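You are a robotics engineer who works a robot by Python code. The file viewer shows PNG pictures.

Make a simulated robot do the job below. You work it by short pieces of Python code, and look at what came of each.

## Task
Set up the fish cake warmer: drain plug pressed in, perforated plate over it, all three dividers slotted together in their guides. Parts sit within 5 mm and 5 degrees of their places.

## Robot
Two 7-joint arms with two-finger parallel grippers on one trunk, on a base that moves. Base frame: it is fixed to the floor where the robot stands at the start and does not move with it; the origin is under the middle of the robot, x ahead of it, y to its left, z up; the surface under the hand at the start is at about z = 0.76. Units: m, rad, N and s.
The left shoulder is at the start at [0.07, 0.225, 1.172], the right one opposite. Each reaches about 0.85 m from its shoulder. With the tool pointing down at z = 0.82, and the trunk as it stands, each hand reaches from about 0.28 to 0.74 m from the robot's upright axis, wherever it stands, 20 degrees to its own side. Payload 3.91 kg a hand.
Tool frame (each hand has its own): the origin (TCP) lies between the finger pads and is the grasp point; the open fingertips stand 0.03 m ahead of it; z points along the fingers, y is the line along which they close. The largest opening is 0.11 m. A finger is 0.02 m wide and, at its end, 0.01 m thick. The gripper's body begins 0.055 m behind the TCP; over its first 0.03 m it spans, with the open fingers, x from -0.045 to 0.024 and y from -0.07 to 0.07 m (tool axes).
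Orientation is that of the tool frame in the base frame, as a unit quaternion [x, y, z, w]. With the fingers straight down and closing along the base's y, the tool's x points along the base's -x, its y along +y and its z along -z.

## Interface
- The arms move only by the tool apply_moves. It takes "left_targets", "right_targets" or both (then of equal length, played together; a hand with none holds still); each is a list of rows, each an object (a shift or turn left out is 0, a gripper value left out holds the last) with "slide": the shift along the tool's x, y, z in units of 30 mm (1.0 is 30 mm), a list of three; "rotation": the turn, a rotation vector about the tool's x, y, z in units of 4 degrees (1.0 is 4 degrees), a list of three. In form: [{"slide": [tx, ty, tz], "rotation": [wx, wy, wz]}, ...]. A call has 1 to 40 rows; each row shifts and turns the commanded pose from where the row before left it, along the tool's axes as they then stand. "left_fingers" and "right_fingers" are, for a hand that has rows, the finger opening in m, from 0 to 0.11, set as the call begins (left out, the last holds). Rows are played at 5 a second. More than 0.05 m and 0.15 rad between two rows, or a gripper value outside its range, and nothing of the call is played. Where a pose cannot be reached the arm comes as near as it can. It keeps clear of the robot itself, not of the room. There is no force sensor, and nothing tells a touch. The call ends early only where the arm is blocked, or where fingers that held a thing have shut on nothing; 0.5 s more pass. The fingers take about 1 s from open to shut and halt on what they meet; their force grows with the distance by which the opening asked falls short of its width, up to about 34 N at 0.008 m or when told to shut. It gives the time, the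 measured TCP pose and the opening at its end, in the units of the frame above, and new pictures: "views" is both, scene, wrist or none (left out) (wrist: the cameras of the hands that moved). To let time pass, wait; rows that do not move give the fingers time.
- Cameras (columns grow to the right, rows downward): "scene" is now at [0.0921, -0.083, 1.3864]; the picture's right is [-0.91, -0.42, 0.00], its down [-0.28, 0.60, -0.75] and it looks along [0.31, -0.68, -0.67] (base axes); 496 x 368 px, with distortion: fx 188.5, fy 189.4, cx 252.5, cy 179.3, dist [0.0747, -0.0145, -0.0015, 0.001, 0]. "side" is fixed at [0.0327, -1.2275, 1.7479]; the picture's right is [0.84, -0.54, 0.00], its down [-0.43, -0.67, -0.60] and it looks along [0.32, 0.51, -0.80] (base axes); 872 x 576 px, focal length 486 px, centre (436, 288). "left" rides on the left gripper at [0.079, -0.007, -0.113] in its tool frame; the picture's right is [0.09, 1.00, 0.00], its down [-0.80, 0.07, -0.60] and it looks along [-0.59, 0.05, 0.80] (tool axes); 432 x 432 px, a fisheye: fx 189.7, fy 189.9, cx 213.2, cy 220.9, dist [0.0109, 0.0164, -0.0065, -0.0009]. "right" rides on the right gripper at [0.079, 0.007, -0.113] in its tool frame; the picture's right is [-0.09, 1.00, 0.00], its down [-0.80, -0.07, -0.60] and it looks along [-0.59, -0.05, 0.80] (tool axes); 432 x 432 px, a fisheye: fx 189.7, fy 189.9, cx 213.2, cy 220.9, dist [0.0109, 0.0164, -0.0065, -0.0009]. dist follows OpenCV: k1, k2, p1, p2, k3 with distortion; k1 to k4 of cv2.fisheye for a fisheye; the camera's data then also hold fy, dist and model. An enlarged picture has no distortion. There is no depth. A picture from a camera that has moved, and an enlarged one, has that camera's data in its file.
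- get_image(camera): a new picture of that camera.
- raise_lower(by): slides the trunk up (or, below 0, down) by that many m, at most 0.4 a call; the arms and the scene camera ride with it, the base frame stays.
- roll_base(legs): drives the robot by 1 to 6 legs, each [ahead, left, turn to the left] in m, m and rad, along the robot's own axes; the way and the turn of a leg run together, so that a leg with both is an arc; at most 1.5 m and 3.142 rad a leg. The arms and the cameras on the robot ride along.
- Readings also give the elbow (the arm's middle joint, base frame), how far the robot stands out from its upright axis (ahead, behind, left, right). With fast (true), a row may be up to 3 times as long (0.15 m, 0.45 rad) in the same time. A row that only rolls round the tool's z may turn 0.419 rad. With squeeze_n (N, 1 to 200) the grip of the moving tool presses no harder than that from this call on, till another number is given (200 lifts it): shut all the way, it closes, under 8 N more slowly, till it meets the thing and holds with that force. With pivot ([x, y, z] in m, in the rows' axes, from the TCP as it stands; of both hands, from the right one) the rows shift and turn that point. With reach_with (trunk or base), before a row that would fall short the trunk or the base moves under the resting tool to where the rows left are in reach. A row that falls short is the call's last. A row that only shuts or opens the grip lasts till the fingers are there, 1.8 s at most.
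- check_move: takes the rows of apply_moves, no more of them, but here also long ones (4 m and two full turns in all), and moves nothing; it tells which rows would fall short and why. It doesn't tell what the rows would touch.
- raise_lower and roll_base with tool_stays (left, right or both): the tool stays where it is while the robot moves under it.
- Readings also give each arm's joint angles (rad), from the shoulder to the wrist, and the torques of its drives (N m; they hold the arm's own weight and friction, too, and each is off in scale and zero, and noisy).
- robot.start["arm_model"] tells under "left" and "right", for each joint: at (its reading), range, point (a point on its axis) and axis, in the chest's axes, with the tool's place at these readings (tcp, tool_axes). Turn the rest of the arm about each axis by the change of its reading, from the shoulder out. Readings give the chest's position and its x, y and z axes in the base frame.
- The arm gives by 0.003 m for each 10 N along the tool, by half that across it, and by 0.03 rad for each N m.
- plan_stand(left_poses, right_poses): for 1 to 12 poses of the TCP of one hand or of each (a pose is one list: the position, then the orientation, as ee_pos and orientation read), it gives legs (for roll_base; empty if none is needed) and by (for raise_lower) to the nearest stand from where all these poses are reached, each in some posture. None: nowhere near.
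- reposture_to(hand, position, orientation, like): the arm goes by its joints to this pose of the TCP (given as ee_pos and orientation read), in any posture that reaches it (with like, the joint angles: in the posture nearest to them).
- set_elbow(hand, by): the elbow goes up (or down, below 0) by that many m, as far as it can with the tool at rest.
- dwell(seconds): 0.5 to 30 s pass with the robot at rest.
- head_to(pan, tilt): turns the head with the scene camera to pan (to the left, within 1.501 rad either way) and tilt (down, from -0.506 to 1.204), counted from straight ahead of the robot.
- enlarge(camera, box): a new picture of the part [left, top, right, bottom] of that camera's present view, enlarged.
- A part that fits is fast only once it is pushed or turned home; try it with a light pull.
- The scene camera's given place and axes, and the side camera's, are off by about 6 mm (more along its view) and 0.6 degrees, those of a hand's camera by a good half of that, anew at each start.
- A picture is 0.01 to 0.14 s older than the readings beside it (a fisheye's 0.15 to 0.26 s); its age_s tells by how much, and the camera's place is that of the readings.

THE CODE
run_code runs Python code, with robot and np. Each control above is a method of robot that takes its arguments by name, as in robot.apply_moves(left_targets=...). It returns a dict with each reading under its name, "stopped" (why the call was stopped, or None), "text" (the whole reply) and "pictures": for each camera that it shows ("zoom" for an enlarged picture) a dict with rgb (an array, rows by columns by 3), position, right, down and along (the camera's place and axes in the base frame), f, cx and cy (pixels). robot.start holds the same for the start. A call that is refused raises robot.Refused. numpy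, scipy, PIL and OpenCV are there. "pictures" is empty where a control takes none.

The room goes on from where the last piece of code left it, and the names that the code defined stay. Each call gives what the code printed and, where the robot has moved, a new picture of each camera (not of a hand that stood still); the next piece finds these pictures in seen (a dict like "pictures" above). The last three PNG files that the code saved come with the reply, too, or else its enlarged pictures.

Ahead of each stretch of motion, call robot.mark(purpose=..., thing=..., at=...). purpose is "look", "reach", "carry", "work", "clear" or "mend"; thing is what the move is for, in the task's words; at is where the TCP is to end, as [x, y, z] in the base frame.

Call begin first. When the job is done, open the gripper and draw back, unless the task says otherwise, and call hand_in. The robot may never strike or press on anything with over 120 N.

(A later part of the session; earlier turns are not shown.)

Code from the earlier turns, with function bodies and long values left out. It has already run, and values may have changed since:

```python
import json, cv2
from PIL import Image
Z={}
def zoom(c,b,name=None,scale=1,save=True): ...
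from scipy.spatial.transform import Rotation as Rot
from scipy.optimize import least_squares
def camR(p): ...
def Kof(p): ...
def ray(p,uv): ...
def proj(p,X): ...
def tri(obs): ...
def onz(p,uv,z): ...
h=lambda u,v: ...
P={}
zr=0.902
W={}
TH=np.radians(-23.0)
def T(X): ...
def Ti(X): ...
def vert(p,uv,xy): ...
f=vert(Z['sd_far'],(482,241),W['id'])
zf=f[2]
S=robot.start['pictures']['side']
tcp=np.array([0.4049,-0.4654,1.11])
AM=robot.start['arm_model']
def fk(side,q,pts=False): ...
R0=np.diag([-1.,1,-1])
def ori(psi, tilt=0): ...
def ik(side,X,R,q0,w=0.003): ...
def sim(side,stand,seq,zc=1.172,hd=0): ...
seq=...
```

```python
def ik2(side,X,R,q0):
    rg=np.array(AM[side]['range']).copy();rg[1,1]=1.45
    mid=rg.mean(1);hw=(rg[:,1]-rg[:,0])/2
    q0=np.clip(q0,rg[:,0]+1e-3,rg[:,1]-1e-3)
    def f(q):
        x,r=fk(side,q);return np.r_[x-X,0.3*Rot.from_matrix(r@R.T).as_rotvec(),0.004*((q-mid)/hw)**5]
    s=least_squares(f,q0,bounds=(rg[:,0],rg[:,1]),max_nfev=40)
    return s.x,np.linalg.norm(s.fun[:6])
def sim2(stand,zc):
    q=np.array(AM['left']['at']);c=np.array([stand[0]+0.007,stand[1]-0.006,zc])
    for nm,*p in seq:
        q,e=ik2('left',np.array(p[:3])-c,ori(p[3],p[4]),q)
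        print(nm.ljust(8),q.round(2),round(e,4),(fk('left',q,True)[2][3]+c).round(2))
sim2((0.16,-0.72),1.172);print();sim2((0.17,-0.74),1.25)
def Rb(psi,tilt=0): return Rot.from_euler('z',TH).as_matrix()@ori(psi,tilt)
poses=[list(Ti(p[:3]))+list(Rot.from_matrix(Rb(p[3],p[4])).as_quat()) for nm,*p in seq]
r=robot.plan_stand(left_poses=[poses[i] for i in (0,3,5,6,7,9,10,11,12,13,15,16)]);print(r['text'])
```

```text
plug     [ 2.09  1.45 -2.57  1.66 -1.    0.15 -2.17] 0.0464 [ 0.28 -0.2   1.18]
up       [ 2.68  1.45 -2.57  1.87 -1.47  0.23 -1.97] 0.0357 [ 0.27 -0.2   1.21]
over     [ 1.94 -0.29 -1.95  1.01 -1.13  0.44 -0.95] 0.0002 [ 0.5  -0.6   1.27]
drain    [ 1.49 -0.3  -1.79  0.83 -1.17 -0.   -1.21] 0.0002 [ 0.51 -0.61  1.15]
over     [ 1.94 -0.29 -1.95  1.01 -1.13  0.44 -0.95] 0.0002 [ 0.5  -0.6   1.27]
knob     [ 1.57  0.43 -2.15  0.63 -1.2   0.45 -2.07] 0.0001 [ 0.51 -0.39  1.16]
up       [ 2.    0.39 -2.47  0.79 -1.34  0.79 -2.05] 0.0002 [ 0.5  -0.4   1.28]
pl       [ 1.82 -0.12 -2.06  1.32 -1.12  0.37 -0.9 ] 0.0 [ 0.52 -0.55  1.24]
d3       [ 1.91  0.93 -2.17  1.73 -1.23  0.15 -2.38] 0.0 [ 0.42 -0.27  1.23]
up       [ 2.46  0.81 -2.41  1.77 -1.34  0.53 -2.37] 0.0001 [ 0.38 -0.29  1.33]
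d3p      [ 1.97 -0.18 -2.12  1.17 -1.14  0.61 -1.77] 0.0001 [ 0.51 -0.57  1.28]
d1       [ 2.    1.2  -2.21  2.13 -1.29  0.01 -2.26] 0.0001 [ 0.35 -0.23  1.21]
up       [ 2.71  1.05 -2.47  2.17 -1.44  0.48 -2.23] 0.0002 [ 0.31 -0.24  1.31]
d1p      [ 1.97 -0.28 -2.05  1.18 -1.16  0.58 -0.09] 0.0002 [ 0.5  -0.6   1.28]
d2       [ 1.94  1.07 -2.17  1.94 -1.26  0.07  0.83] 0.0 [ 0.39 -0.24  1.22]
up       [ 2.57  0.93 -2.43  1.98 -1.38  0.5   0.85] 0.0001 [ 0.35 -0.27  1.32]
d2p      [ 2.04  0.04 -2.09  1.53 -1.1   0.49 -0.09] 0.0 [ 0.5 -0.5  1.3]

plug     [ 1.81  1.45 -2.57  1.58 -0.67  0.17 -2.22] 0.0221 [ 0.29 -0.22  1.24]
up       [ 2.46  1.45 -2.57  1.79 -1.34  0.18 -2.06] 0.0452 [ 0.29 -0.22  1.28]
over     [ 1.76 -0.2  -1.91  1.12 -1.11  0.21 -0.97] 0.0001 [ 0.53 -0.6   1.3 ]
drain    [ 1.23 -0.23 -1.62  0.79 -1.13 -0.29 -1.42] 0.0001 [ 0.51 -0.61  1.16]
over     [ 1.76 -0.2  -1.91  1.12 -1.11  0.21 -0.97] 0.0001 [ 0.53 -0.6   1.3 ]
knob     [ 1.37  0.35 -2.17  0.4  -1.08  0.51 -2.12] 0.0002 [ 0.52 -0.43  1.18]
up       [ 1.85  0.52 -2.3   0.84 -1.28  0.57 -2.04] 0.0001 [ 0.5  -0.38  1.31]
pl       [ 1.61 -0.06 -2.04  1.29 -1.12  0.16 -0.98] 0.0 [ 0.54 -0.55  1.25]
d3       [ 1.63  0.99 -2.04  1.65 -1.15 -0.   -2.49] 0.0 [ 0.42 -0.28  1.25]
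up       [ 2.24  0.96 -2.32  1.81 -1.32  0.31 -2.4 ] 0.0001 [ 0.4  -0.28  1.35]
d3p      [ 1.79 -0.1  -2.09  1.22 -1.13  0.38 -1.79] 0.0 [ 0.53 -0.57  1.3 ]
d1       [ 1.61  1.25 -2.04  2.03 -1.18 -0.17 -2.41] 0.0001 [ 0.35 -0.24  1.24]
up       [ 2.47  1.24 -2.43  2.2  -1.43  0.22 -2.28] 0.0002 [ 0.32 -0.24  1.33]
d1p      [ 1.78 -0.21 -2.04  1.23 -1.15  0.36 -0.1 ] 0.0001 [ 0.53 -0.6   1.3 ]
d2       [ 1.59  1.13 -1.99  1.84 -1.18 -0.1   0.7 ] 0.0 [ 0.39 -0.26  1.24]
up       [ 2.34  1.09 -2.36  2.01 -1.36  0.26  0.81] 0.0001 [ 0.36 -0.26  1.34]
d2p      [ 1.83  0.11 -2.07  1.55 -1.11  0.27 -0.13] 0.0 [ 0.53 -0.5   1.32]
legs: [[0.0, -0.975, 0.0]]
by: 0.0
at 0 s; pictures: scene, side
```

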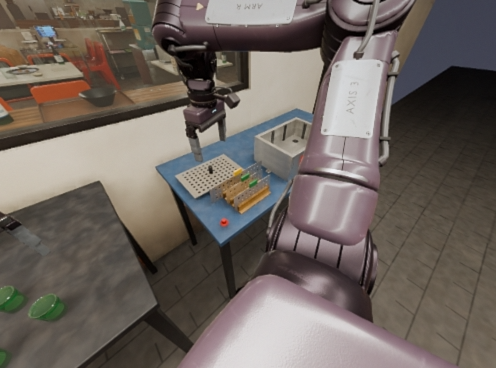

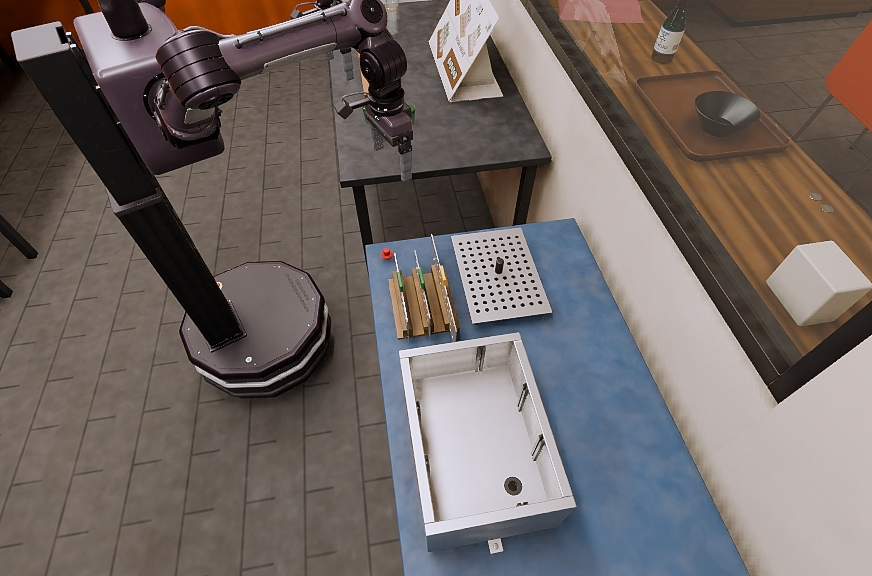

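```python
def sim3(stand,zc,idx=(0,1,2,3,5,6,7,8,11,12,13)):
    q=np.array(AM['left']['at']);Rh=Rot.from_euler('z',stand[2],degrees=True).as_matrix();c=np.array([stand[0],stand[1],zc])+Rh@[0.007,-0.006,0]
    print(stand,zc,'right hand',(c+Rh@[0.4,-0.46,-0.06]).round(2))
    for i in idx:
        nm,*p=seq[i]
        q,e=ik2('left',Rh.T@(np.array(p[:3])-c),Rh.T@ori(p[3],p[4]),q)
        print(nm.ljust(8),q.round(2),round(e,4),(Rh@fk('left',q,True)[2][3]+c).round(2))
sim3((0.19,-0.77,12),1.172);sim3((0.21,-0.80,15),1.172);sim3((0.19,-0.75,10),1.172)
```

```text
(0.19, -0.77, 12) 1.172 right hand [ 0.68 -1.14  1.11]
plug     [ 1.7   1.42 -2.1   1.65 -1.01  0.14 -2.33] 0.0003 [ 0.21 -0.24  1.17]
up       [ 2.42  1.33 -2.33  1.82 -1.4   0.31 -2.11] 0.0002 [ 0.22 -0.24  1.23]
over     [ 1.95 -0.37 -1.85  1.08 -1.15  0.4  -1.02] 0.0004 [ 0.49 -0.61  1.27]
drain    [ 1.43 -0.37 -1.69  0.9  -1.22 -0.11 -1.31] 0.0004 [ 0.51 -0.61  1.13]
knob     [ 1.52  0.09 -2.53  0.37 -1.03  0.85 -2.02] 0.0007 [ 0.5  -0.46  1.14]
up       [ 1.87  0.1  -2.57  0.48 -1.36  0.98 -2.22] 0.0053 [ 0.5  -0.46  1.24]
pl       [ 1.82 -0.21 -2.01  1.35 -1.14  0.34 -0.98] 0.0001 [ 0.51 -0.56  1.24]
d3       [ 1.89  0.73 -2.17  1.62 -1.18  0.21 -2.49] 0.0 [ 0.4  -0.31  1.23]
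d1       [ 1.95  1.02 -2.17  2.03 -1.24  0.06 -2.39] 0.0 [ 0.32 -0.26  1.23]
up       [ 2.57  0.9  -2.38  2.07 -1.35  0.51 -2.37] 0.0001 [ 0.28 -0.29  1.33]
d1p      [ 1.97 -0.35 -1.95  1.23 -1.2   0.53 -0.17] 0.0003 [ 0.49 -0.6   1.27]
(0.21, -0.8, 15) 1.172 right hand [ 0.72 -1.14  1.11]
plug     [ 1.66  1.39 -2.05  1.57 -1.03  0.18 -2.42] 0.0002 [ 0.22 -0.27  1.17]
up       [ 2.39  1.31 -2.33  1.75 -1.4   0.34 -2.2 ] 0.0002 [ 0.22 -0.27  1.23]
over     [ 1.98 -0.3  -1.84  1.25 -1.11  0.38 -0.97] 0.0002 [ 0.5  -0.6   1.28]
drain    [ 1.49 -0.31 -1.76  1.09 -1.18 -0.07 -1.22] 0.0002 [ 0.52 -0.6   1.15]
knob     [ 1.52  0.09 -2.55  0.37 -1.01  0.86 -2.05] 0.0007 [ 0.51 -0.48  1.14]
up       [ 1.87  0.1  -2.57  0.48 -1.36  0.98 -2.27] 0.0061 [ 0.5  -0.47  1.24]
pl       [ 1.85 -0.17 -2.01  1.47 -1.11  0.32 -0.96] 0.0 [ 0.51 -0.56  1.24]
d3       [ 1.89  0.74 -2.18  1.62 -1.18  0.22 -2.56] 0.0 [ 0.39 -0.32  1.23]
d1       [ 1.96  1.05 -2.18  2.01 -1.25  0.06 -2.49] 0.0 [ 0.31 -0.28  1.22]
up       [ 2.59  0.93 -2.41  2.06 -1.37  0.5  -2.47] 0.0001 [ 0.27 -0.31  1.33]
d1p      [ 2.01 -0.3  -1.94  1.38 -1.16  0.51 -0.13] 0.0002 [ 0.5  -0.6   1.29]
(0.19, -0.75, 10) 1.172 right hand [ 0.67 -1.14  1.11]
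plug     [ 2.1   1.45 -2.54  1.74 -0.96  0.13 -2.26] 0.0013 [ 0.22 -0.22  1.18]
up       [ 2.48  1.4  -2.36  1.89 -1.44  0.28 -2.05] 0.0004 [ 0.22 -0.22  1.22]
over     [ 1.94 -0.39 -1.85  1.04 -1.16  0.4  -1.  ] 0.0005 [ 0.5  -0.6   1.27]
drain    [ 1.42 -0.4  -1.67  0.85 -1.23 -0.14 -1.31] 0.0005 [ 0.51 -0.61  1.13]
knob     [ 1.53  0.17 -2.29  0.44 -1.18  0.62 -2.12] 0.0002 [ 0.51 -0.43  1.15]
up       [ 1.94  0.17 -2.54  0.66 -1.29  0.92 -2.09] 0.0004 [ 0.49 -0.43  1.27]
pl       [ 1.81 -0.23 -2.    1.33 -1.15  0.34 -0.95] 0.0001 [ 0.52 -0.55  1.23]
d3       [ 1.89  0.76 -2.16  1.68 -1.19  0.19 -2.43] 0.0 [ 0.41 -0.29  1.23]
d1       [ 1.96  1.04 -2.17  2.08 -1.25  0.04 -2.32] 0.0 [ 0.34 -0.25  1.22]
up       [ 2.59  0.92 -2.38  2.13 -1.36  0.51 -2.3 ] 0.0001 [ 0.29 -0.27  1.33]
d1p      [ 1.96 -0.37 -1.94  1.2  -1.21  0.53 -0.15] 0.0004 [ 0.5  -0.6   1.27]
at 0 s; pictures: none, as the robot has not moved
```

```python
def leg_to(cur,uv,hd):
    tgt=Ti([uv[0],uv[1],0])[:2];th=TH+np.radians(hd)-cur[2]
    d=Rot.from_euler('z',-cur[2]-th/2).apply(np.r_[tgt-np.array(cur[:2]),0])[:2]
    if abs(th)>1e-4: d*=(th/2)/np.sin(th/2)
    return [float(d[0]),float(d[1]),float(th)]
lg=leg_to([0,0,0],(0.03,-0.38),0);print(lg)
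robot.mark(purpose='reach',thing='drain plug',at=[0.380,-0.437,0.80])
r=robot.roll_base(legs=[lg]);print(r['text'])
r=robot.head_to(pan=0.1,tilt=0.95);last=r
print(T(r['left_ee_pos']),T(list(r['robot x, y, heading'][:2])+[0]))
```

```text
[-0.0466748309737163, -0.3809047788729019, -0.4014257279586958]
t: 3.2
left_ee_pos: [0.3169, -0.5766, 1.0961]
left_orientation: [0.193, 0.981, 0.002, 0.0]
left_gripper_width: 0.1102
left_joint angles: [2.597, -0.106, -2.367, 1.518, -0.656, 1.058, -3.002]
left_joint torques: [14.3, 6.87, 2.26, -7.18, 0.07, 0.01, 0.08]
left_elbow: [0.1693, -0.2839, 1.419]
right_ee_pos: [0.0779, -0.9466, 1.1089]
right_orientation: [0.194, 0.981, 0.001, -0.001]
right_gripper_width: 0.1101
right_joint angles: [-0.077, 2.286, 0.11, 1.702, -1.466, 0.707, 1.81]
right_joint torques: [10.07, 11.69, 6.67, -3.08, -0.13, 0.0, 0.1]
right_elbow: [-0.192, -0.8185, 1.3679]
trunk travel left (down, up): [-0.667, 0.273]
robot x, y, heading: [-0.1201, -0.3605, -0.391]
stands out: [0.531, 0.265, 0.282, 0.537]
chest position: [-0.1161, -0.3656, 1.1716]
chest axes: [[0.9248, -0.3803, -0.0035], [0.3804, 0.9248, 0.0029], [0.0022, -0.0041, 1.0]]
head pan, tilt: [-1.133, 0.726]
[ 0.5173 -0.4056  1.0967] [ 0.0303 -0.3789  0.    ]
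at 5 s; pictures: scene, right, left, side
```

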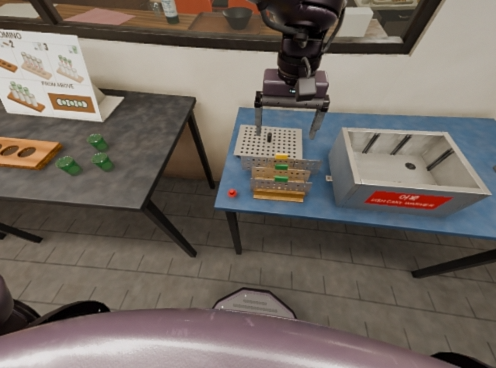

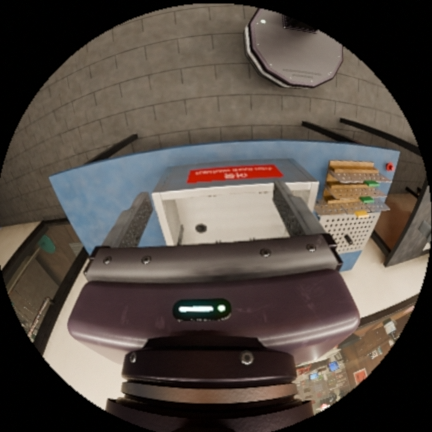

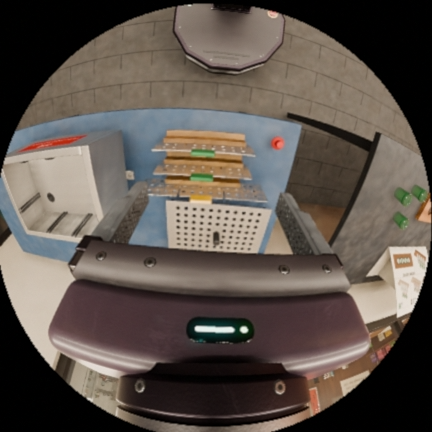

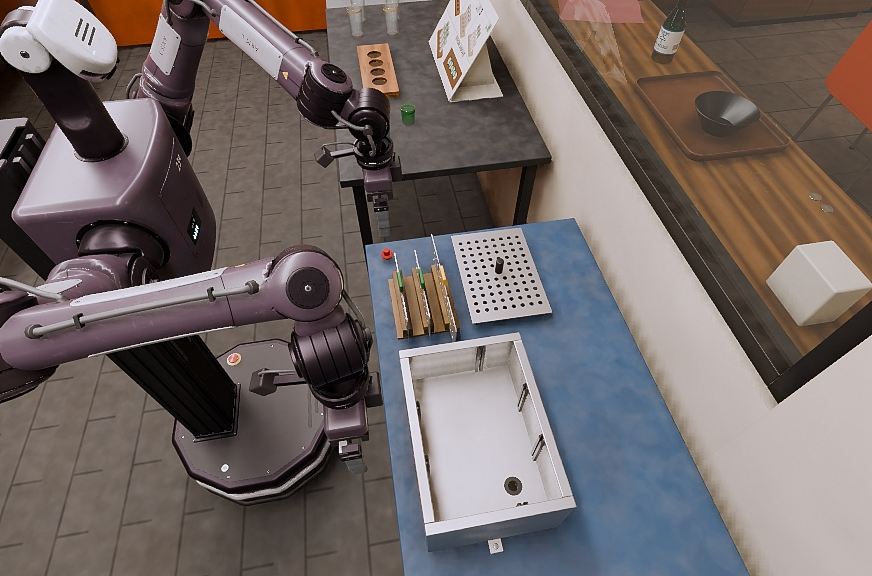

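```python
SH={}
def shoot(cam,name,pts,tile=None,pad=4):
    """tile the part of the view that covers the table-frame points pts with sharp enlargements"""
    r=robot.get_image(camera=cam);full=r['pictures'][cam]
    Hh,Ww=full['rgb'].shape[:2]
    tw,th=tile or (Ww/6,Hh/6)
    tiles=[]
    if np.ndim(pts[0])==1: pts=[pts]
    for pp in pts:
        uv=proj(full,Ti(pp));lo=np.clip(uv.min(0)-pad,0,[Ww,Hh]);hi=np.clip(uv.max(0)+pad,0,[Ww,Hh])
        nx=max(1,int(np.ceil((hi[0]-lo[0])/(tw*.92))));ny=max(1,int(np.ceil((hi[1]-lo[1])/(th*.92))))
        for i in range(nx):
            for j in range(ny):
                cx=lo[0]+(hi[0]-lo[0])*(i+.5)/nx;cy=lo[1]+(hi[1]-lo[1])*(j+.5)/ny
                b=[max(0,int(cx-tw/2)),max(0,int(cy-th/2)),min(Ww,int(cx+tw/2)+1),min(Hh,int(cy+th/2)+1)]
                try: tiles.append(robot.enlarge(camera=cam,box=b)['pictures']['zoom'])
                except robot.Refused as e: print('ref',b,e)
    if name in SH and np.allclose(SH[name]['full']['position'],full['position']): SH[name]['tiles']+=tiles
    else: SH[name]=dict(cam=cam,full=full,tiles=tiles,pos=np.array(last['left_ee_pos']),quat=np.array(last['left_orientation']),base=last['robot x, y, heading'])
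    return SH[name]
def sample(sh,X):
    """colours at base-frame points X (..,3), nominal camera"""
    shp=X.shape[:-1];Xf=X.reshape(-1,3);full=sh['full']
    uv=proj(full,Xf).astype(np.float32).reshape(*shp,2)
    out=cv2.remap(full['rgb'],uv[...,0],uv[...,1],cv2.INTER_CUBIC).astype(np.float32)
    best=np.zeros(shp)
    for t in sh['tiles']:
        uv=proj(t,Xf).astype(np.float32).reshape(*shp,2);Hh,Ww=t['rgb'].shape[:2]
        m=np.minimum(np.minimum(uv[...,0],Ww-1-uv[...,0]),np.minimum(uv[...,1],Hh-1-uv[...,1]))
        sc=np.where(m>1,t['f']*(1+np.minimum(m,60)/200),0)
        k=sc>best
        if k.any():
            out[k]=cv2.remap(t['rgb'],uv[...,0],uv[...,1],cv2.INTER_CUBIC)[k];best[k]=sc[k]
    return out.astype(np.uint8)
def view(sh,Xc,fov,size=(900,700),up=None):
    """virtual pinhole picture looking at table-frame point Xc; fov = width in m at that point"""
    o=np.array(sh['full']['position']);d=Ti(Xc)-o;D=np.linalg.norm(d);d/=D
    dn=np.array(sh['full']['down']) if up is None else -Ti(up)
    rt=np.cross(dn,d);rt/=np.linalg.norm(rt);dn=np.cross(d,rt)
    p=dict(position=o,right=rt,down=dn,along=d,f=size[0]*D/fov,cx=size[0]/2,cy=size[1]/2,sh=sh)
    xx,yy=np.meshgrid((np.arange(size[0])-p['cx'])/p['f'],(np.arange(size[1])-p['cy'])/p['f'])
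    p['rgb']=sample(sh,o+d+xx[...,None]*rt+yy[...,None]*dn);return p
def save(p,n): Image.fromarray(p['rgb'] if isinstance(p,dict) else p).save(n+'.png')
def box(u0,u1,v0,v1,z0,z1): return np.array([[u,v,z] for u in np.linspace(u0,u1,3) for v in np.linspace(v0,v1,3) for z in (z0,z1)])
B_plate=box(.69,.90,-.52,-.22,.78,.78);B_rack=box(.51,.66,-.58,-.27,.76,.86);B_plug=box(.505,.535,-.27,-.24,.76,.78);B_warm=box(.51,.77,-.97,-.62,.80,.90)
s=shoot('left','L0',[B_plate,B_rack,B_plug,B_warm],tile=(50,50));print(len(s['tiles']))
s=shoot('side','S0',[B_plate,B_rack,B_plug,B_warm,box(.48,.56,-.48,-.33,1.06,1.2)]);print(len(s['tiles']))
s=shoot('scene','H0',[B_plate,B_rack,B_plug,B_warm,box(.48,.56,-.48,-.33,1.06,1.2)]);print(len(s['tiles']))
V={}
V['a']=view(SH['L0'],[.70,-.39,.78],.48,(1000,1000));save(V['a'],'a')
V['b']=view(SH['H0'],[.6,-.42,.80],.38,(1100,700));save(V['b'],'b')
V['c']=view(SH['H0'],[.64,-.79,.86],.42,(1100,800));save(V['c'],'c')
```

```text
28
13
17
at 5 s; pictures: a.png, b.png, c.png
```

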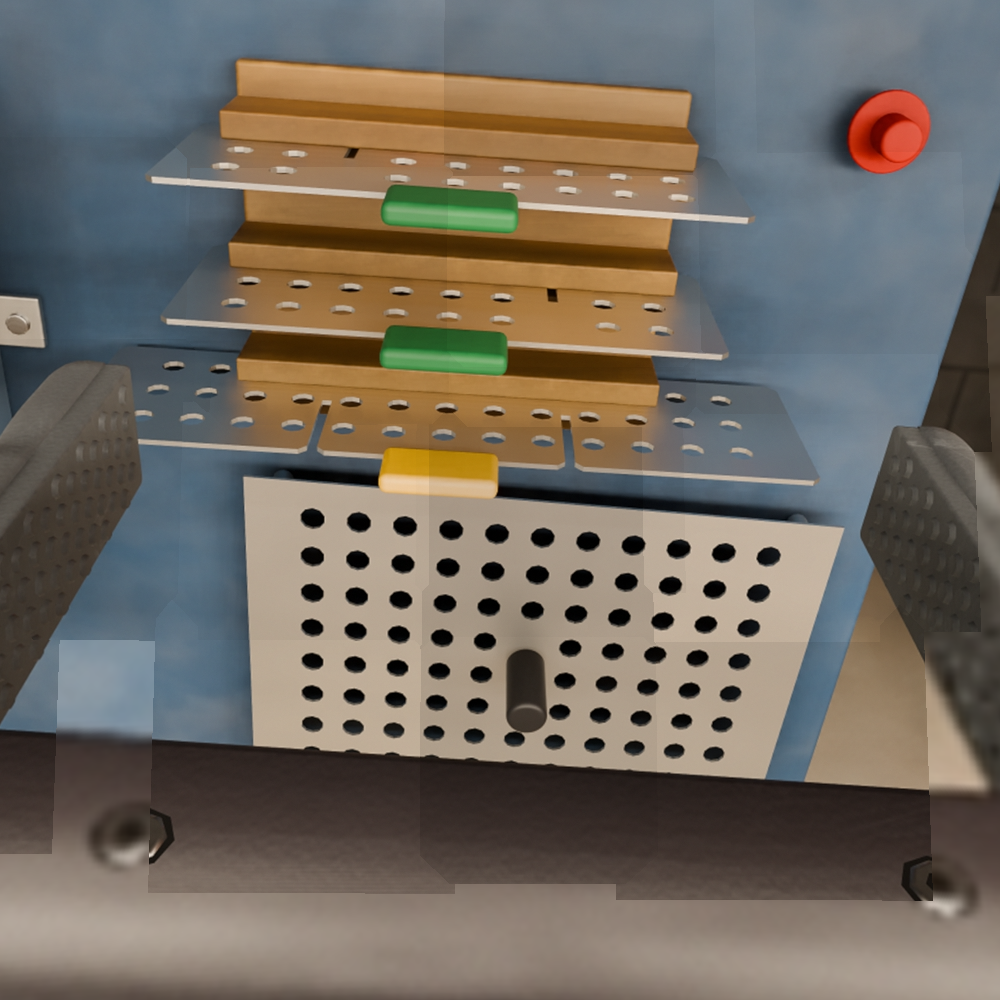

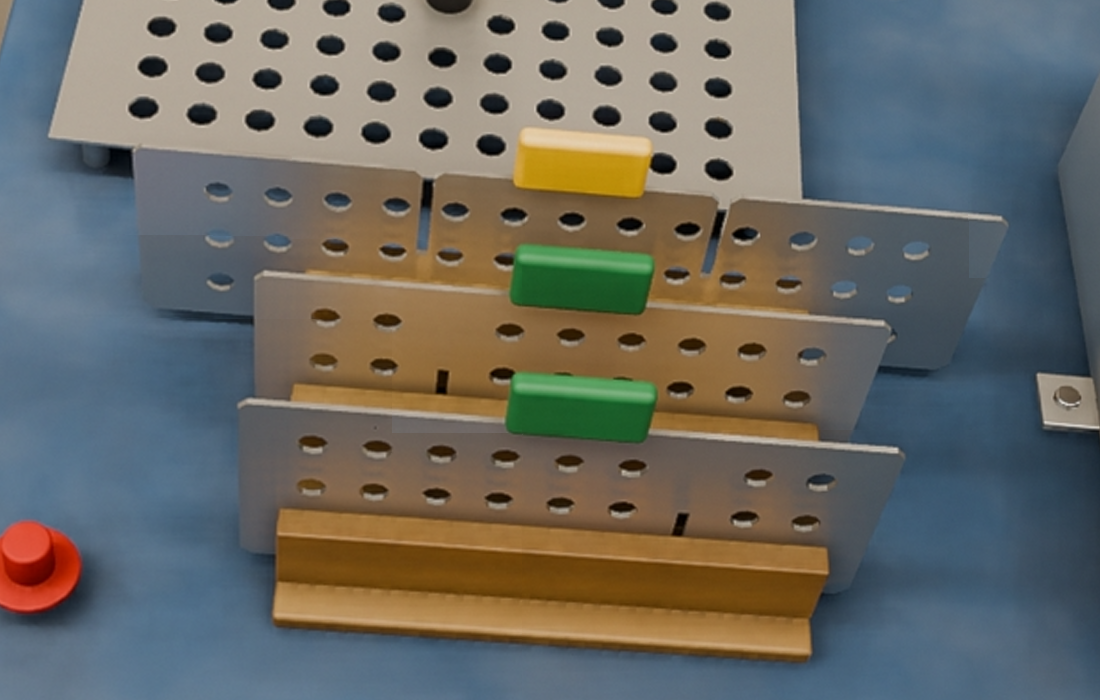

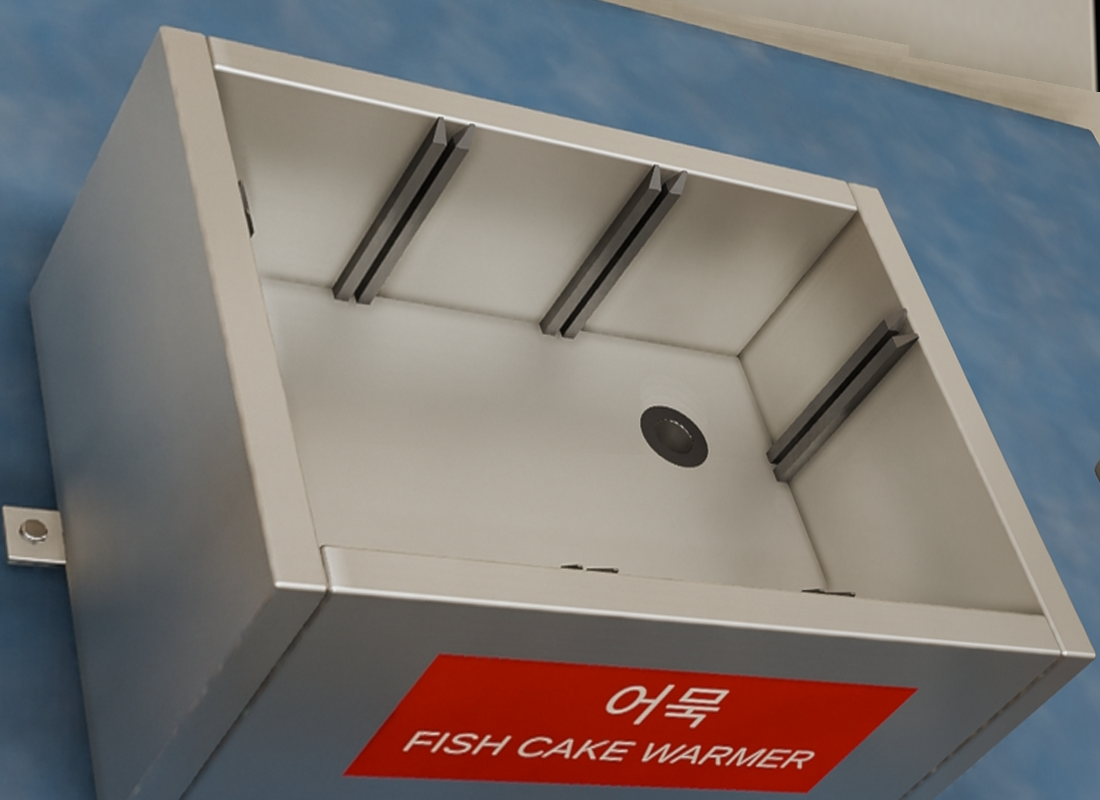

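```python
from scipy.spatial.transform import Slerp
from scipy.interpolate import PchipInterpolator
RT=Rot.from_euler('z',TH).as_matrix()
def meas(r=None):
    r=r or last;X=T(r['left_ee_pos']);R=RT.T@Rot.from_quat(r['left_orientation']).as_matrix();return X,R
def ang(R):
    e=Rot.from_matrix(R@R0).as_euler('ZYX',degrees=True);return e
C=dict(zip('XR',meas()));C['psi']=ang(C['R'])[0]
LOG=[]
def mkpath(wps,step=0.03,rstep=0.12,nmin=2):
    """wps: list of (X,psi,tilt) or (X,psi,Rmatrix); smooth path from the commanded pose"""
    def par(X,psi,R):
        if np.ndim(R)==0: R=ori(psi,R)
        return np.r_[X,np.radians(psi),Rot.from_matrix(ori(psi).T@R).as_rotvec()]
    A=np.array([par(C['X'],C['psi'],C['R'])]+[par(*w) for w in wps])
    cost=lambda D:np.maximum(np.linalg.norm(D[:,:3],axis=1)/step,np.linalg.norm(D[:,3:],axis=1)/rstep)
    s=np.r_[0,np.cumsum(cost(np.diff(A,axis=0))+1e-6)]
    F=PchipInterpolator(s,A)(np.linspace(0,s[-1],600));l=np.r_[0,np.cumsum(cost(np.diff(F,axis=0)))]
    n=max(nmin,int(np.ceil(l[-1]))+(1 if l[-1]>2 else 0))
    w=np.ones(n)
    if l[-1]>2: w[0]=w[-1]=0.5
    tt=np.cumsum(w)/w.sum()*l[-1]
    G=np.array([np.interp(tt,l,F[:,i]) for i in range(7)]).T;G[-1]=A[-1]
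    return [(g[:3],ori(np.degrees(g[3]))@Rot.from_rotvec(g[4:]).as_matrix(),np.degrees(g[3])) for g in G]
def torows(path):
    X,R=C['X'],C['R'];rows=[]
    for X1,R1,_ in path:
        rows.append(dict(slide=(R.T@(X1-X)/0.03).tolist(),rotation=(Rot.from_matrix(R.T@R1).as_rotvec(degrees=True)/4).tolist()));X,R=X1,R1
    return rows
def report():
    X,R=meas();print('t',last['t'],'stop',last['stopped'],'| X',X,'ang',ang(R).round(2),'w',last['left_gripper_width'],'| err mm',((X-C['X'])*1e3).round(1),'deg',Rot.from_matrix(R@C['R'].T).as_rotvec(degrees=True).round(2))
    print('   q',last['left_joint angles'],'tau',last['left_joint torques'],'chest z',last['chest position'][2])
def play(path,fingers=None,**kw):
    global last
    if fingers is not None: kw['left_fingers']=fingers
    last=robot.apply_moves(left_targets=torows(path),**kw)
    C['X'],C['R'],C['psi']=path[-1];LOG.append((dict(C),{k:v for k,v in last.items() if k!='pictures'}));report()
    if last['stopped']: print(last['text'])
    return last
def go(wps,fingers=None,step=0.03,rstep=0.12,nmin=2,**kw): return play(mkpath(wps,step,rstep,nmin),fingers,**kw)
def chk(wps,step=0.045,rstep=0.14):
    p=mkpath(wps,step,rstep)
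    if len(p)>40: p=[p[int(i)] for i in np.linspace(0,len(p)-1,40)]
    print(robot.check_move(left_targets=torows(p))['text'])
TILT=10
wps=[([.517,-.34,1.03],55,4),([.516,-.275,.95],110,8),([.516,-.25,.86],135,TILT),([.516,-.25,.803],135,TILT)]
chk(wps)
```

```text
every row is in reach
at 5 s; pictures: scene, side
```

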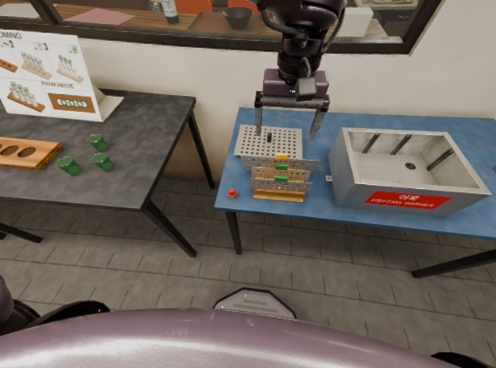

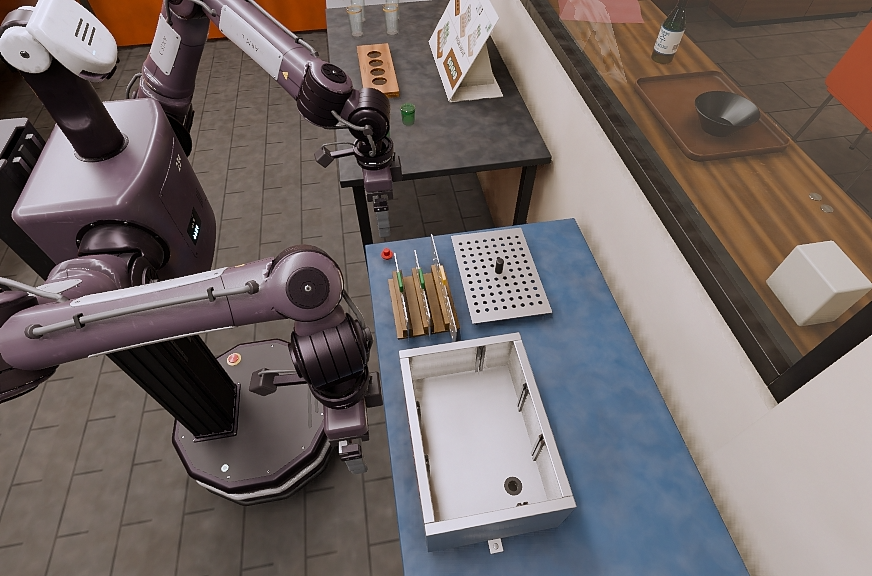

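```python
def B_fing(w=None):
    X,R=meas();w=(last['left_gripper_width'] if w is None else w)/2+0.012
    return [np.array([X+R@[a,sg*b,c] for a in (-.012,.012) for b in (w-.014,w) for c in (.01,.033)]) for sg in (-1,1)]
robot.mark(purpose='reach',thing='drain plug',at=Ti([.516,-.25,.803]).tolist())
go(wps[:1],fingers=0.045)
shoot('left','L1',[B_plate,B_rack,B_plug,B_warm]+B_fing(),tile=(55,55))
go(wps[1:2])
shoot('left','L2',[B_plate,B_rack,B_plug]+B_fing(),tile=(60,60))
go(wps[2:3])
shoot('left','L3',[B_plate,B_rack,B_plug]+B_fing(),tile=(60,60))
shoot('side','S3',[B_plug]+B_fing());shoot('scene','H3',[B_plug,B_plate]+B_fing())
for n in ('L1','L2','L3'): save(cv2.resize(SH[n]['full']['rgb'],None,fx=2,fy=2,interpolation=cv2.INTER_CUBIC),n)
```

```text
t 7.8 stop None | X [ 0.518  -0.3385  1.0299] ang [54.59  3.97  0.29] w 0.0451 | err mm [ 1.   1.5 -0.1] deg [ 0.19  0.22 -0.43]
   q [2.402, 0.161, -2.293, 1.669, -0.869, 0.806, -2.271] tau [15.83, 3.19, 5.16, -5.45, 0.1, 0.08, 0.08] chest z 1.1724
ref [0, 380, 51, 432] the op, or a key or number that it needs
ref [361, 0, 417, 52] the op, or a key or number that it needs
t 10.3 stop None | X [ 0.513  -0.2741  0.9499] ang [109.83   7.94  -0.06] w 0.0451 | err mm [-3.   0.9 -0.1] deg [ 0.07 -0.03 -0.16]
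   q [2.162, 0.499, -2.197, 1.852, -0.972, 0.391, -1.468] tau [16.53, -0.64, 7.18, -3.33, 0.42, -0.08, 0.08] chest z 1.1718
t 11.7 stop None | X [ 0.514  -0.2469  0.8612] ang [134.74   9.96  -0.24] w 0.0451 | err mm [-2.   3.1  1.2] deg [ 0.2  -0.13 -0.22]
   q [1.953, 0.574, -2.234, 1.866, -0.897, 0.099, -1.117] tau [15.55, -1.2, 7.58, -1.85, 0.3, 0.03, 0.06] chest z 1.1718
ref [376, 0, 432, 58] the op, or a key or number that it needs
ref [376, 375, 432, 432] the op, or a key or number that it needs
at 12 s; pictures: scene, left, side, L1.png, L2.png, L3.png
```

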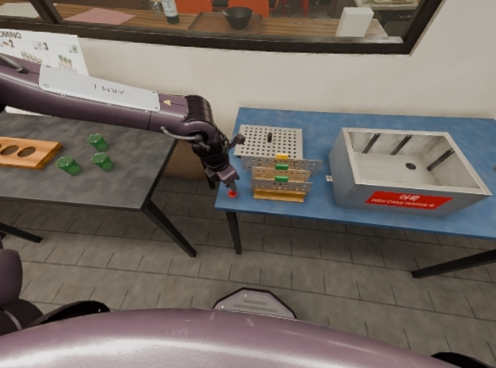

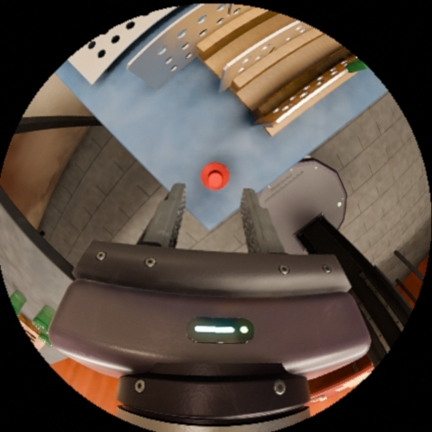

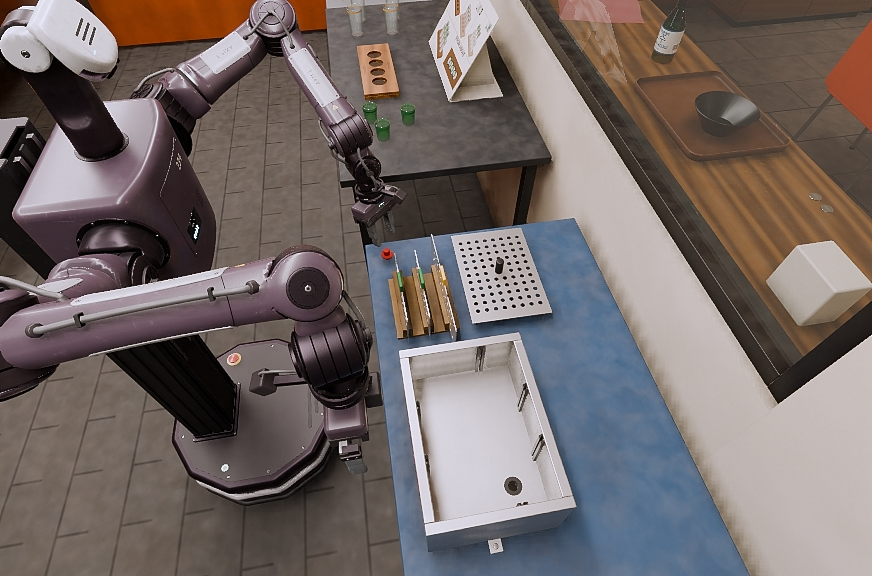

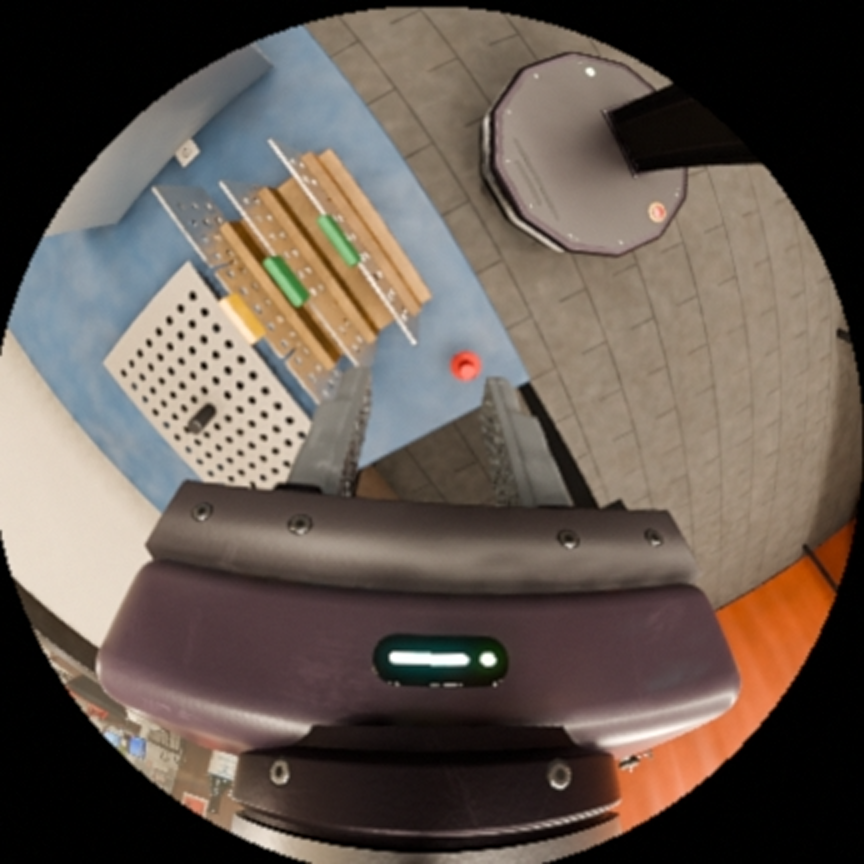

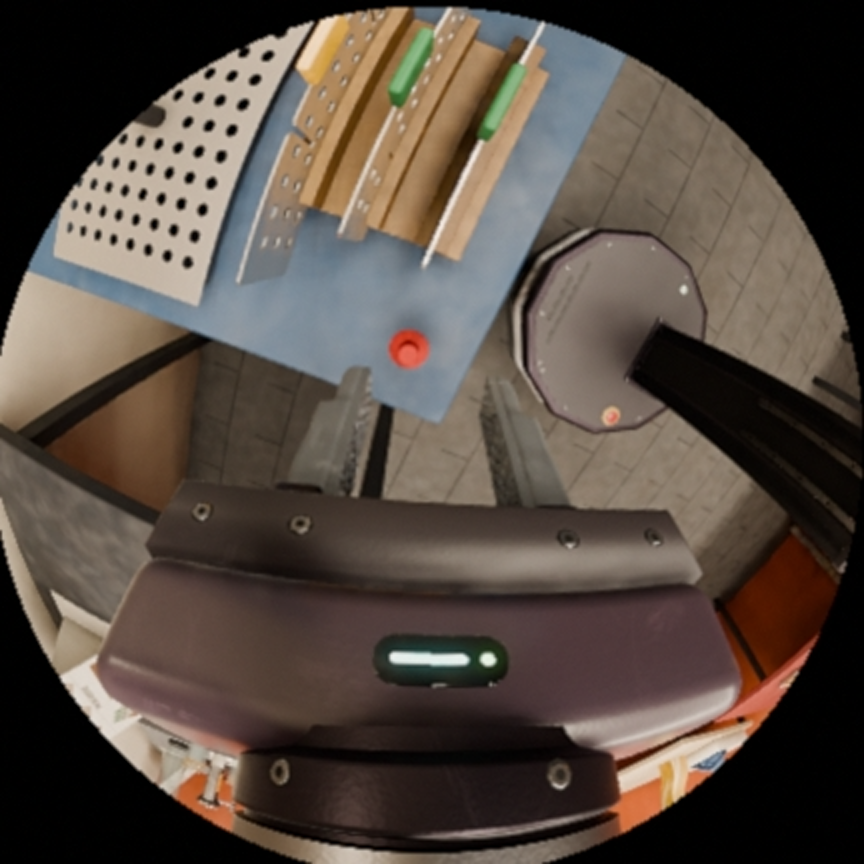

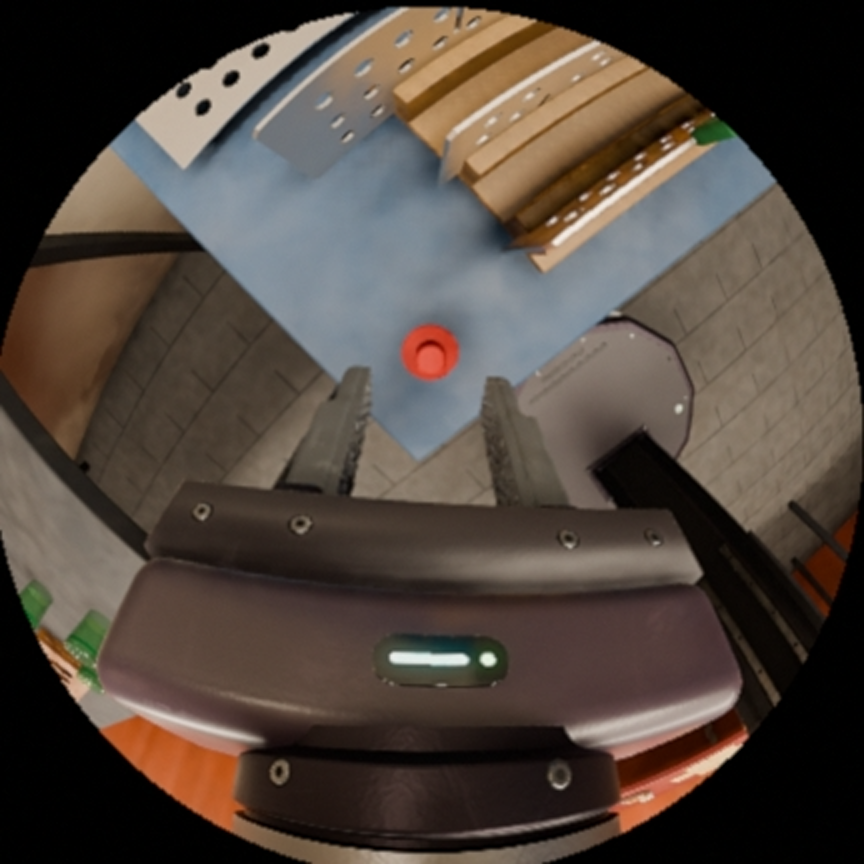

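```python
def ortho(sh,u0,u1,v0,v1,z,res=0.0003):
    # picture: up = +u, left = +v
    uu=np.arange(u1,u0,-res);vv=np.arange(v1,v0,-res)
    G=np.stack(list(np.meshgrid(uu,vv,indexing='ij'))+[np.full((len(uu),len(vv)),z)],-1)
    return sample(sh,G@RT.T),(lambda c,r:np.array([u1-r*res,v1-c*res,z]))
ims=[];HO={}
for n in ['L0','L1','L2','L3','S0','H0']:
    im,f=ortho(SH[n],.68,.91,-.53,-.21,.779)
    g=cv2.GaussianBlur(im[...,0],(0,0),1).astype(np.float32)
    bg=cv2.morphologyEx(g,cv2.MORPH_CLOSE,cv2.getStructuringElement(cv2.MORPH_ELLIPSE,(45,45)))
    m=(g<0.62*bg).astype(np.uint8)
    cs,_=cv2.findContours(m,cv2.RETR_EXTERNAL,cv2.CHAIN_APPROX_NONE);pts=[];ds=[]
    for c in cs:
        if len(c)<40: continue
        (x,y),(a,b),an=cv2.fitEllipse(c)
        if 25<a<38 and 25<b<38 and b/a<1.15 and abs(cv2.contourArea(c)/(np.pi*a*b/4)-1)<.03:
            pts.append(f(x,y));ds.append((a,b));cv2.ellipse(im,((x,y),(a,b),an),(255,0,0),1)
    HO[n]=np.array(pts);print(n,len(pts),np.mean(ds,0)*.3 if ds else None);ims.append(cv2.resize(im,None,fx=.6,fy=.6,interpolation=cv2.INTER_AREA))
save(np.vstack([np.hstack(ims[i:i+2]) for i in (0,2,4)]),'a')
ims=[]
for n in ['L0','L1','L2','L3','S0','H0']:
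    V['pg'+n]=view(SH[n],[.518,-.252,.775],.05,(400,400),up=[0,0,1]);ims.append(V['pg'+n]['rgb'])
save(np.vstack([np.hstack(ims[i:i+3]) for i in (0,3)]),'b')
```

```text
L0 31 [11.1793 11.3592]
L1 40 [11.08   11.3433]
L2 23 [11.1446 11.339 ]
L3 0 None
S0 84 [11.0769 11.2028]
H0 77 [10.6187 10.9922]
at 12 s; pictures: a.png, b.png
```

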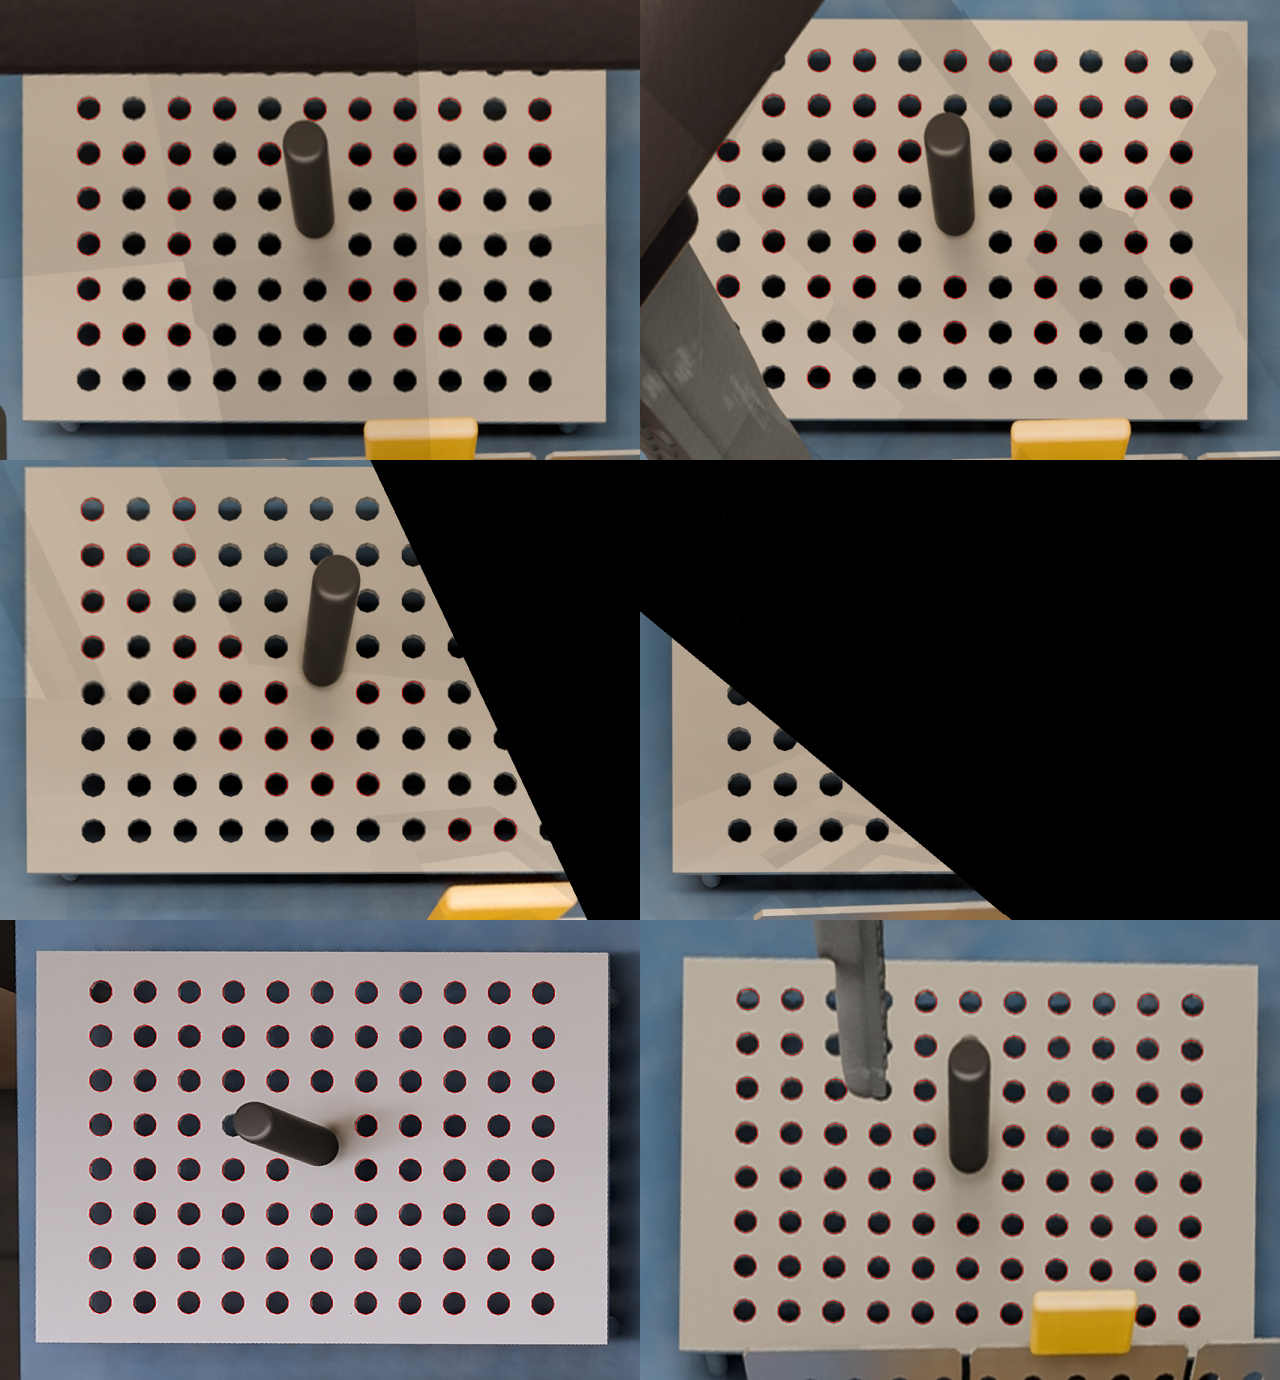

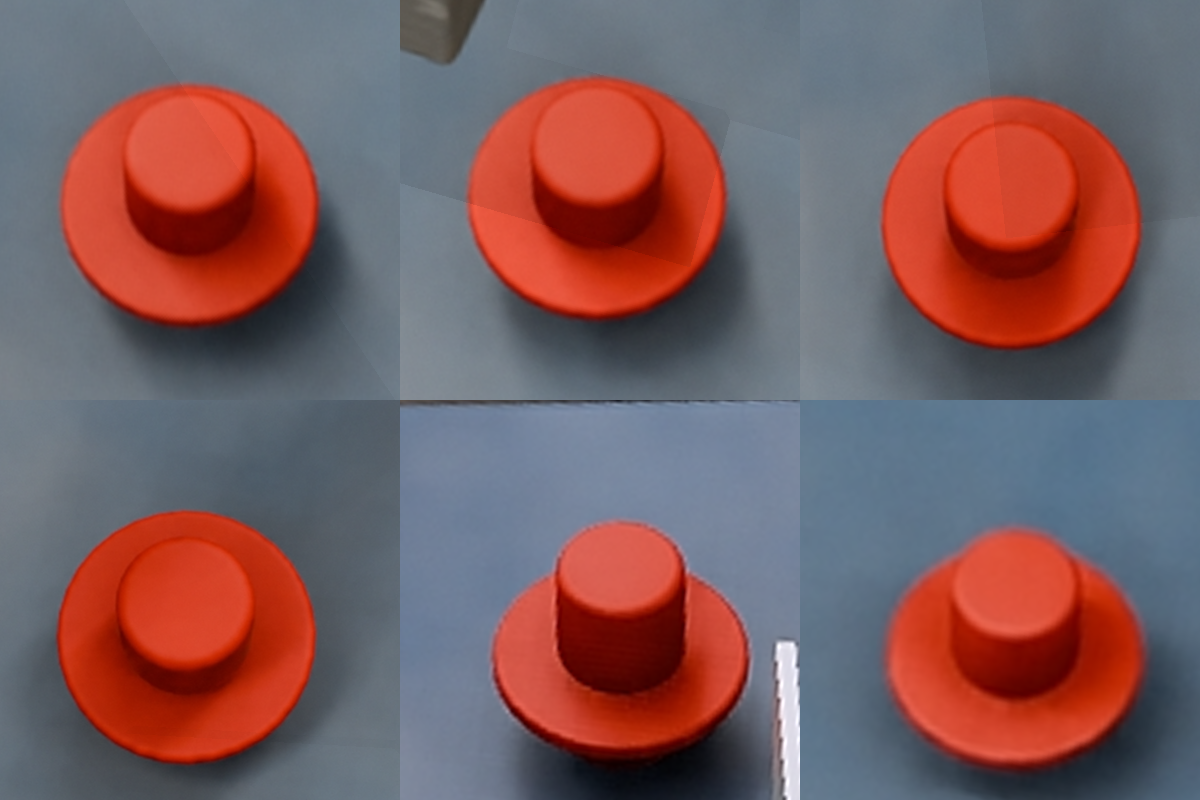

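```python
def holes(sh,u0,u1,v0,v1,z,thr=0.62):
    im,f=ortho(sh,u0,u1,v0,v1,z)
    g=cv2.GaussianBlur(im[...,0],(0,0),1).astype(np.float32)
    bg=cv2.morphologyEx(g,cv2.MORPH_CLOSE,cv2.getStructuringElement(cv2.MORPH_ELLIPSE,(49,49)))
    m=(g<thr*bg).astype(np.uint8)
    cs,_=cv2.findContours(m,cv2.RETR_EXTERNAL,cv2.CHAIN_APPROX_NONE);pts=[]
    for c in cs:
        if len(c)<40: continue
        (x,y),(a,b),an=cv2.fitEllipse(c)
        if 28<a<42 and 28<b<42 and b/a<1.12 and abs(cv2.contourArea(c)/(np.pi*a*b/4)-1)<.02:
            pts.append(f(x,y));cv2.ellipse(im,((x,y),(a,b),an),(255,0,0),1)
    return np.array(pts),im
def cam_T(sh):
    f=sh['full'];return T(f['position']),RT.T@camR(f)
def bearing(sh,X):
    o,R=cam_T(sh);d=(np.atleast_2d(X)-o)@R;return d/np.linalg.norm(d,axis=1,keepdims=True)
def bearing_px(p,uv):
    o,d=ray(p,uv);return camR(p['sh']['full']).T@d
GO={}
for n in ['L0','L1','L2','L3','S0','H0']:
    pts,im=holes(SH[n],.68,.91,-.53,-.21,.779)
    ij=np.c_[np.round((pts[:,0]-.799)/.0225+3.5)-3.5,np.round((pts[:,1]+.370)/.0225)]
    GO[n]=(ij,bearing(SH[n],pts));print(n,len(pts))
PO=[]  # (shot, point name, bearing)
for n,fl,tp in [('L0',(190,205),(190,149)),('L1',(197,198),(197,144)),('L2',(211,222),(211,185)),('L3',(186,237),(185,203)),('S0',(221,262),(221,169)),('H0',(215,259),(215,183))]:
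    PO+=[(n,'plug_f',bearing_px(V['pg'+n],fl)),(n,'plug_t',bearing_px(V['pg'+n],tp))]
def grid(names,pts,fov=.03,sz=240,up=[0,0,1],tag='a',fn=None):
    rows=[]
    for n in names:
        r=[]
        for k,X in pts.items():
            p=view(SH[n],fn(n,X) if fn else X,fov,(sz,sz),up=up);V[n,k]=p;im=p['rgb'].copy()
            cv2.putText(im,n+' '+k,(3,12),0,.4,(255,255,0),1);cv2.rectangle(im,(0,0),(sz,sz),(0,0,0),1)
            if fn: cv2.drawMarker(im,(sz//2,sz//2),(255,0,255),cv2.MARKER_CROSS,9,1)
            r.append(im)
        rows.append(np.hstack(r))
    save(np.vstack(rows),tag)
grid(['L0','L1','L2','L3','S0','H0'],{k:T(P[k]) for k in ['d1a','d2a','d3a','d1b','d2b','d3b']},sz=200,fov=.04)
```

```text
L0 74
L1 78
L2 63
L3 8
S0 84
H0 77
at 12 s; pictures: a.png
```

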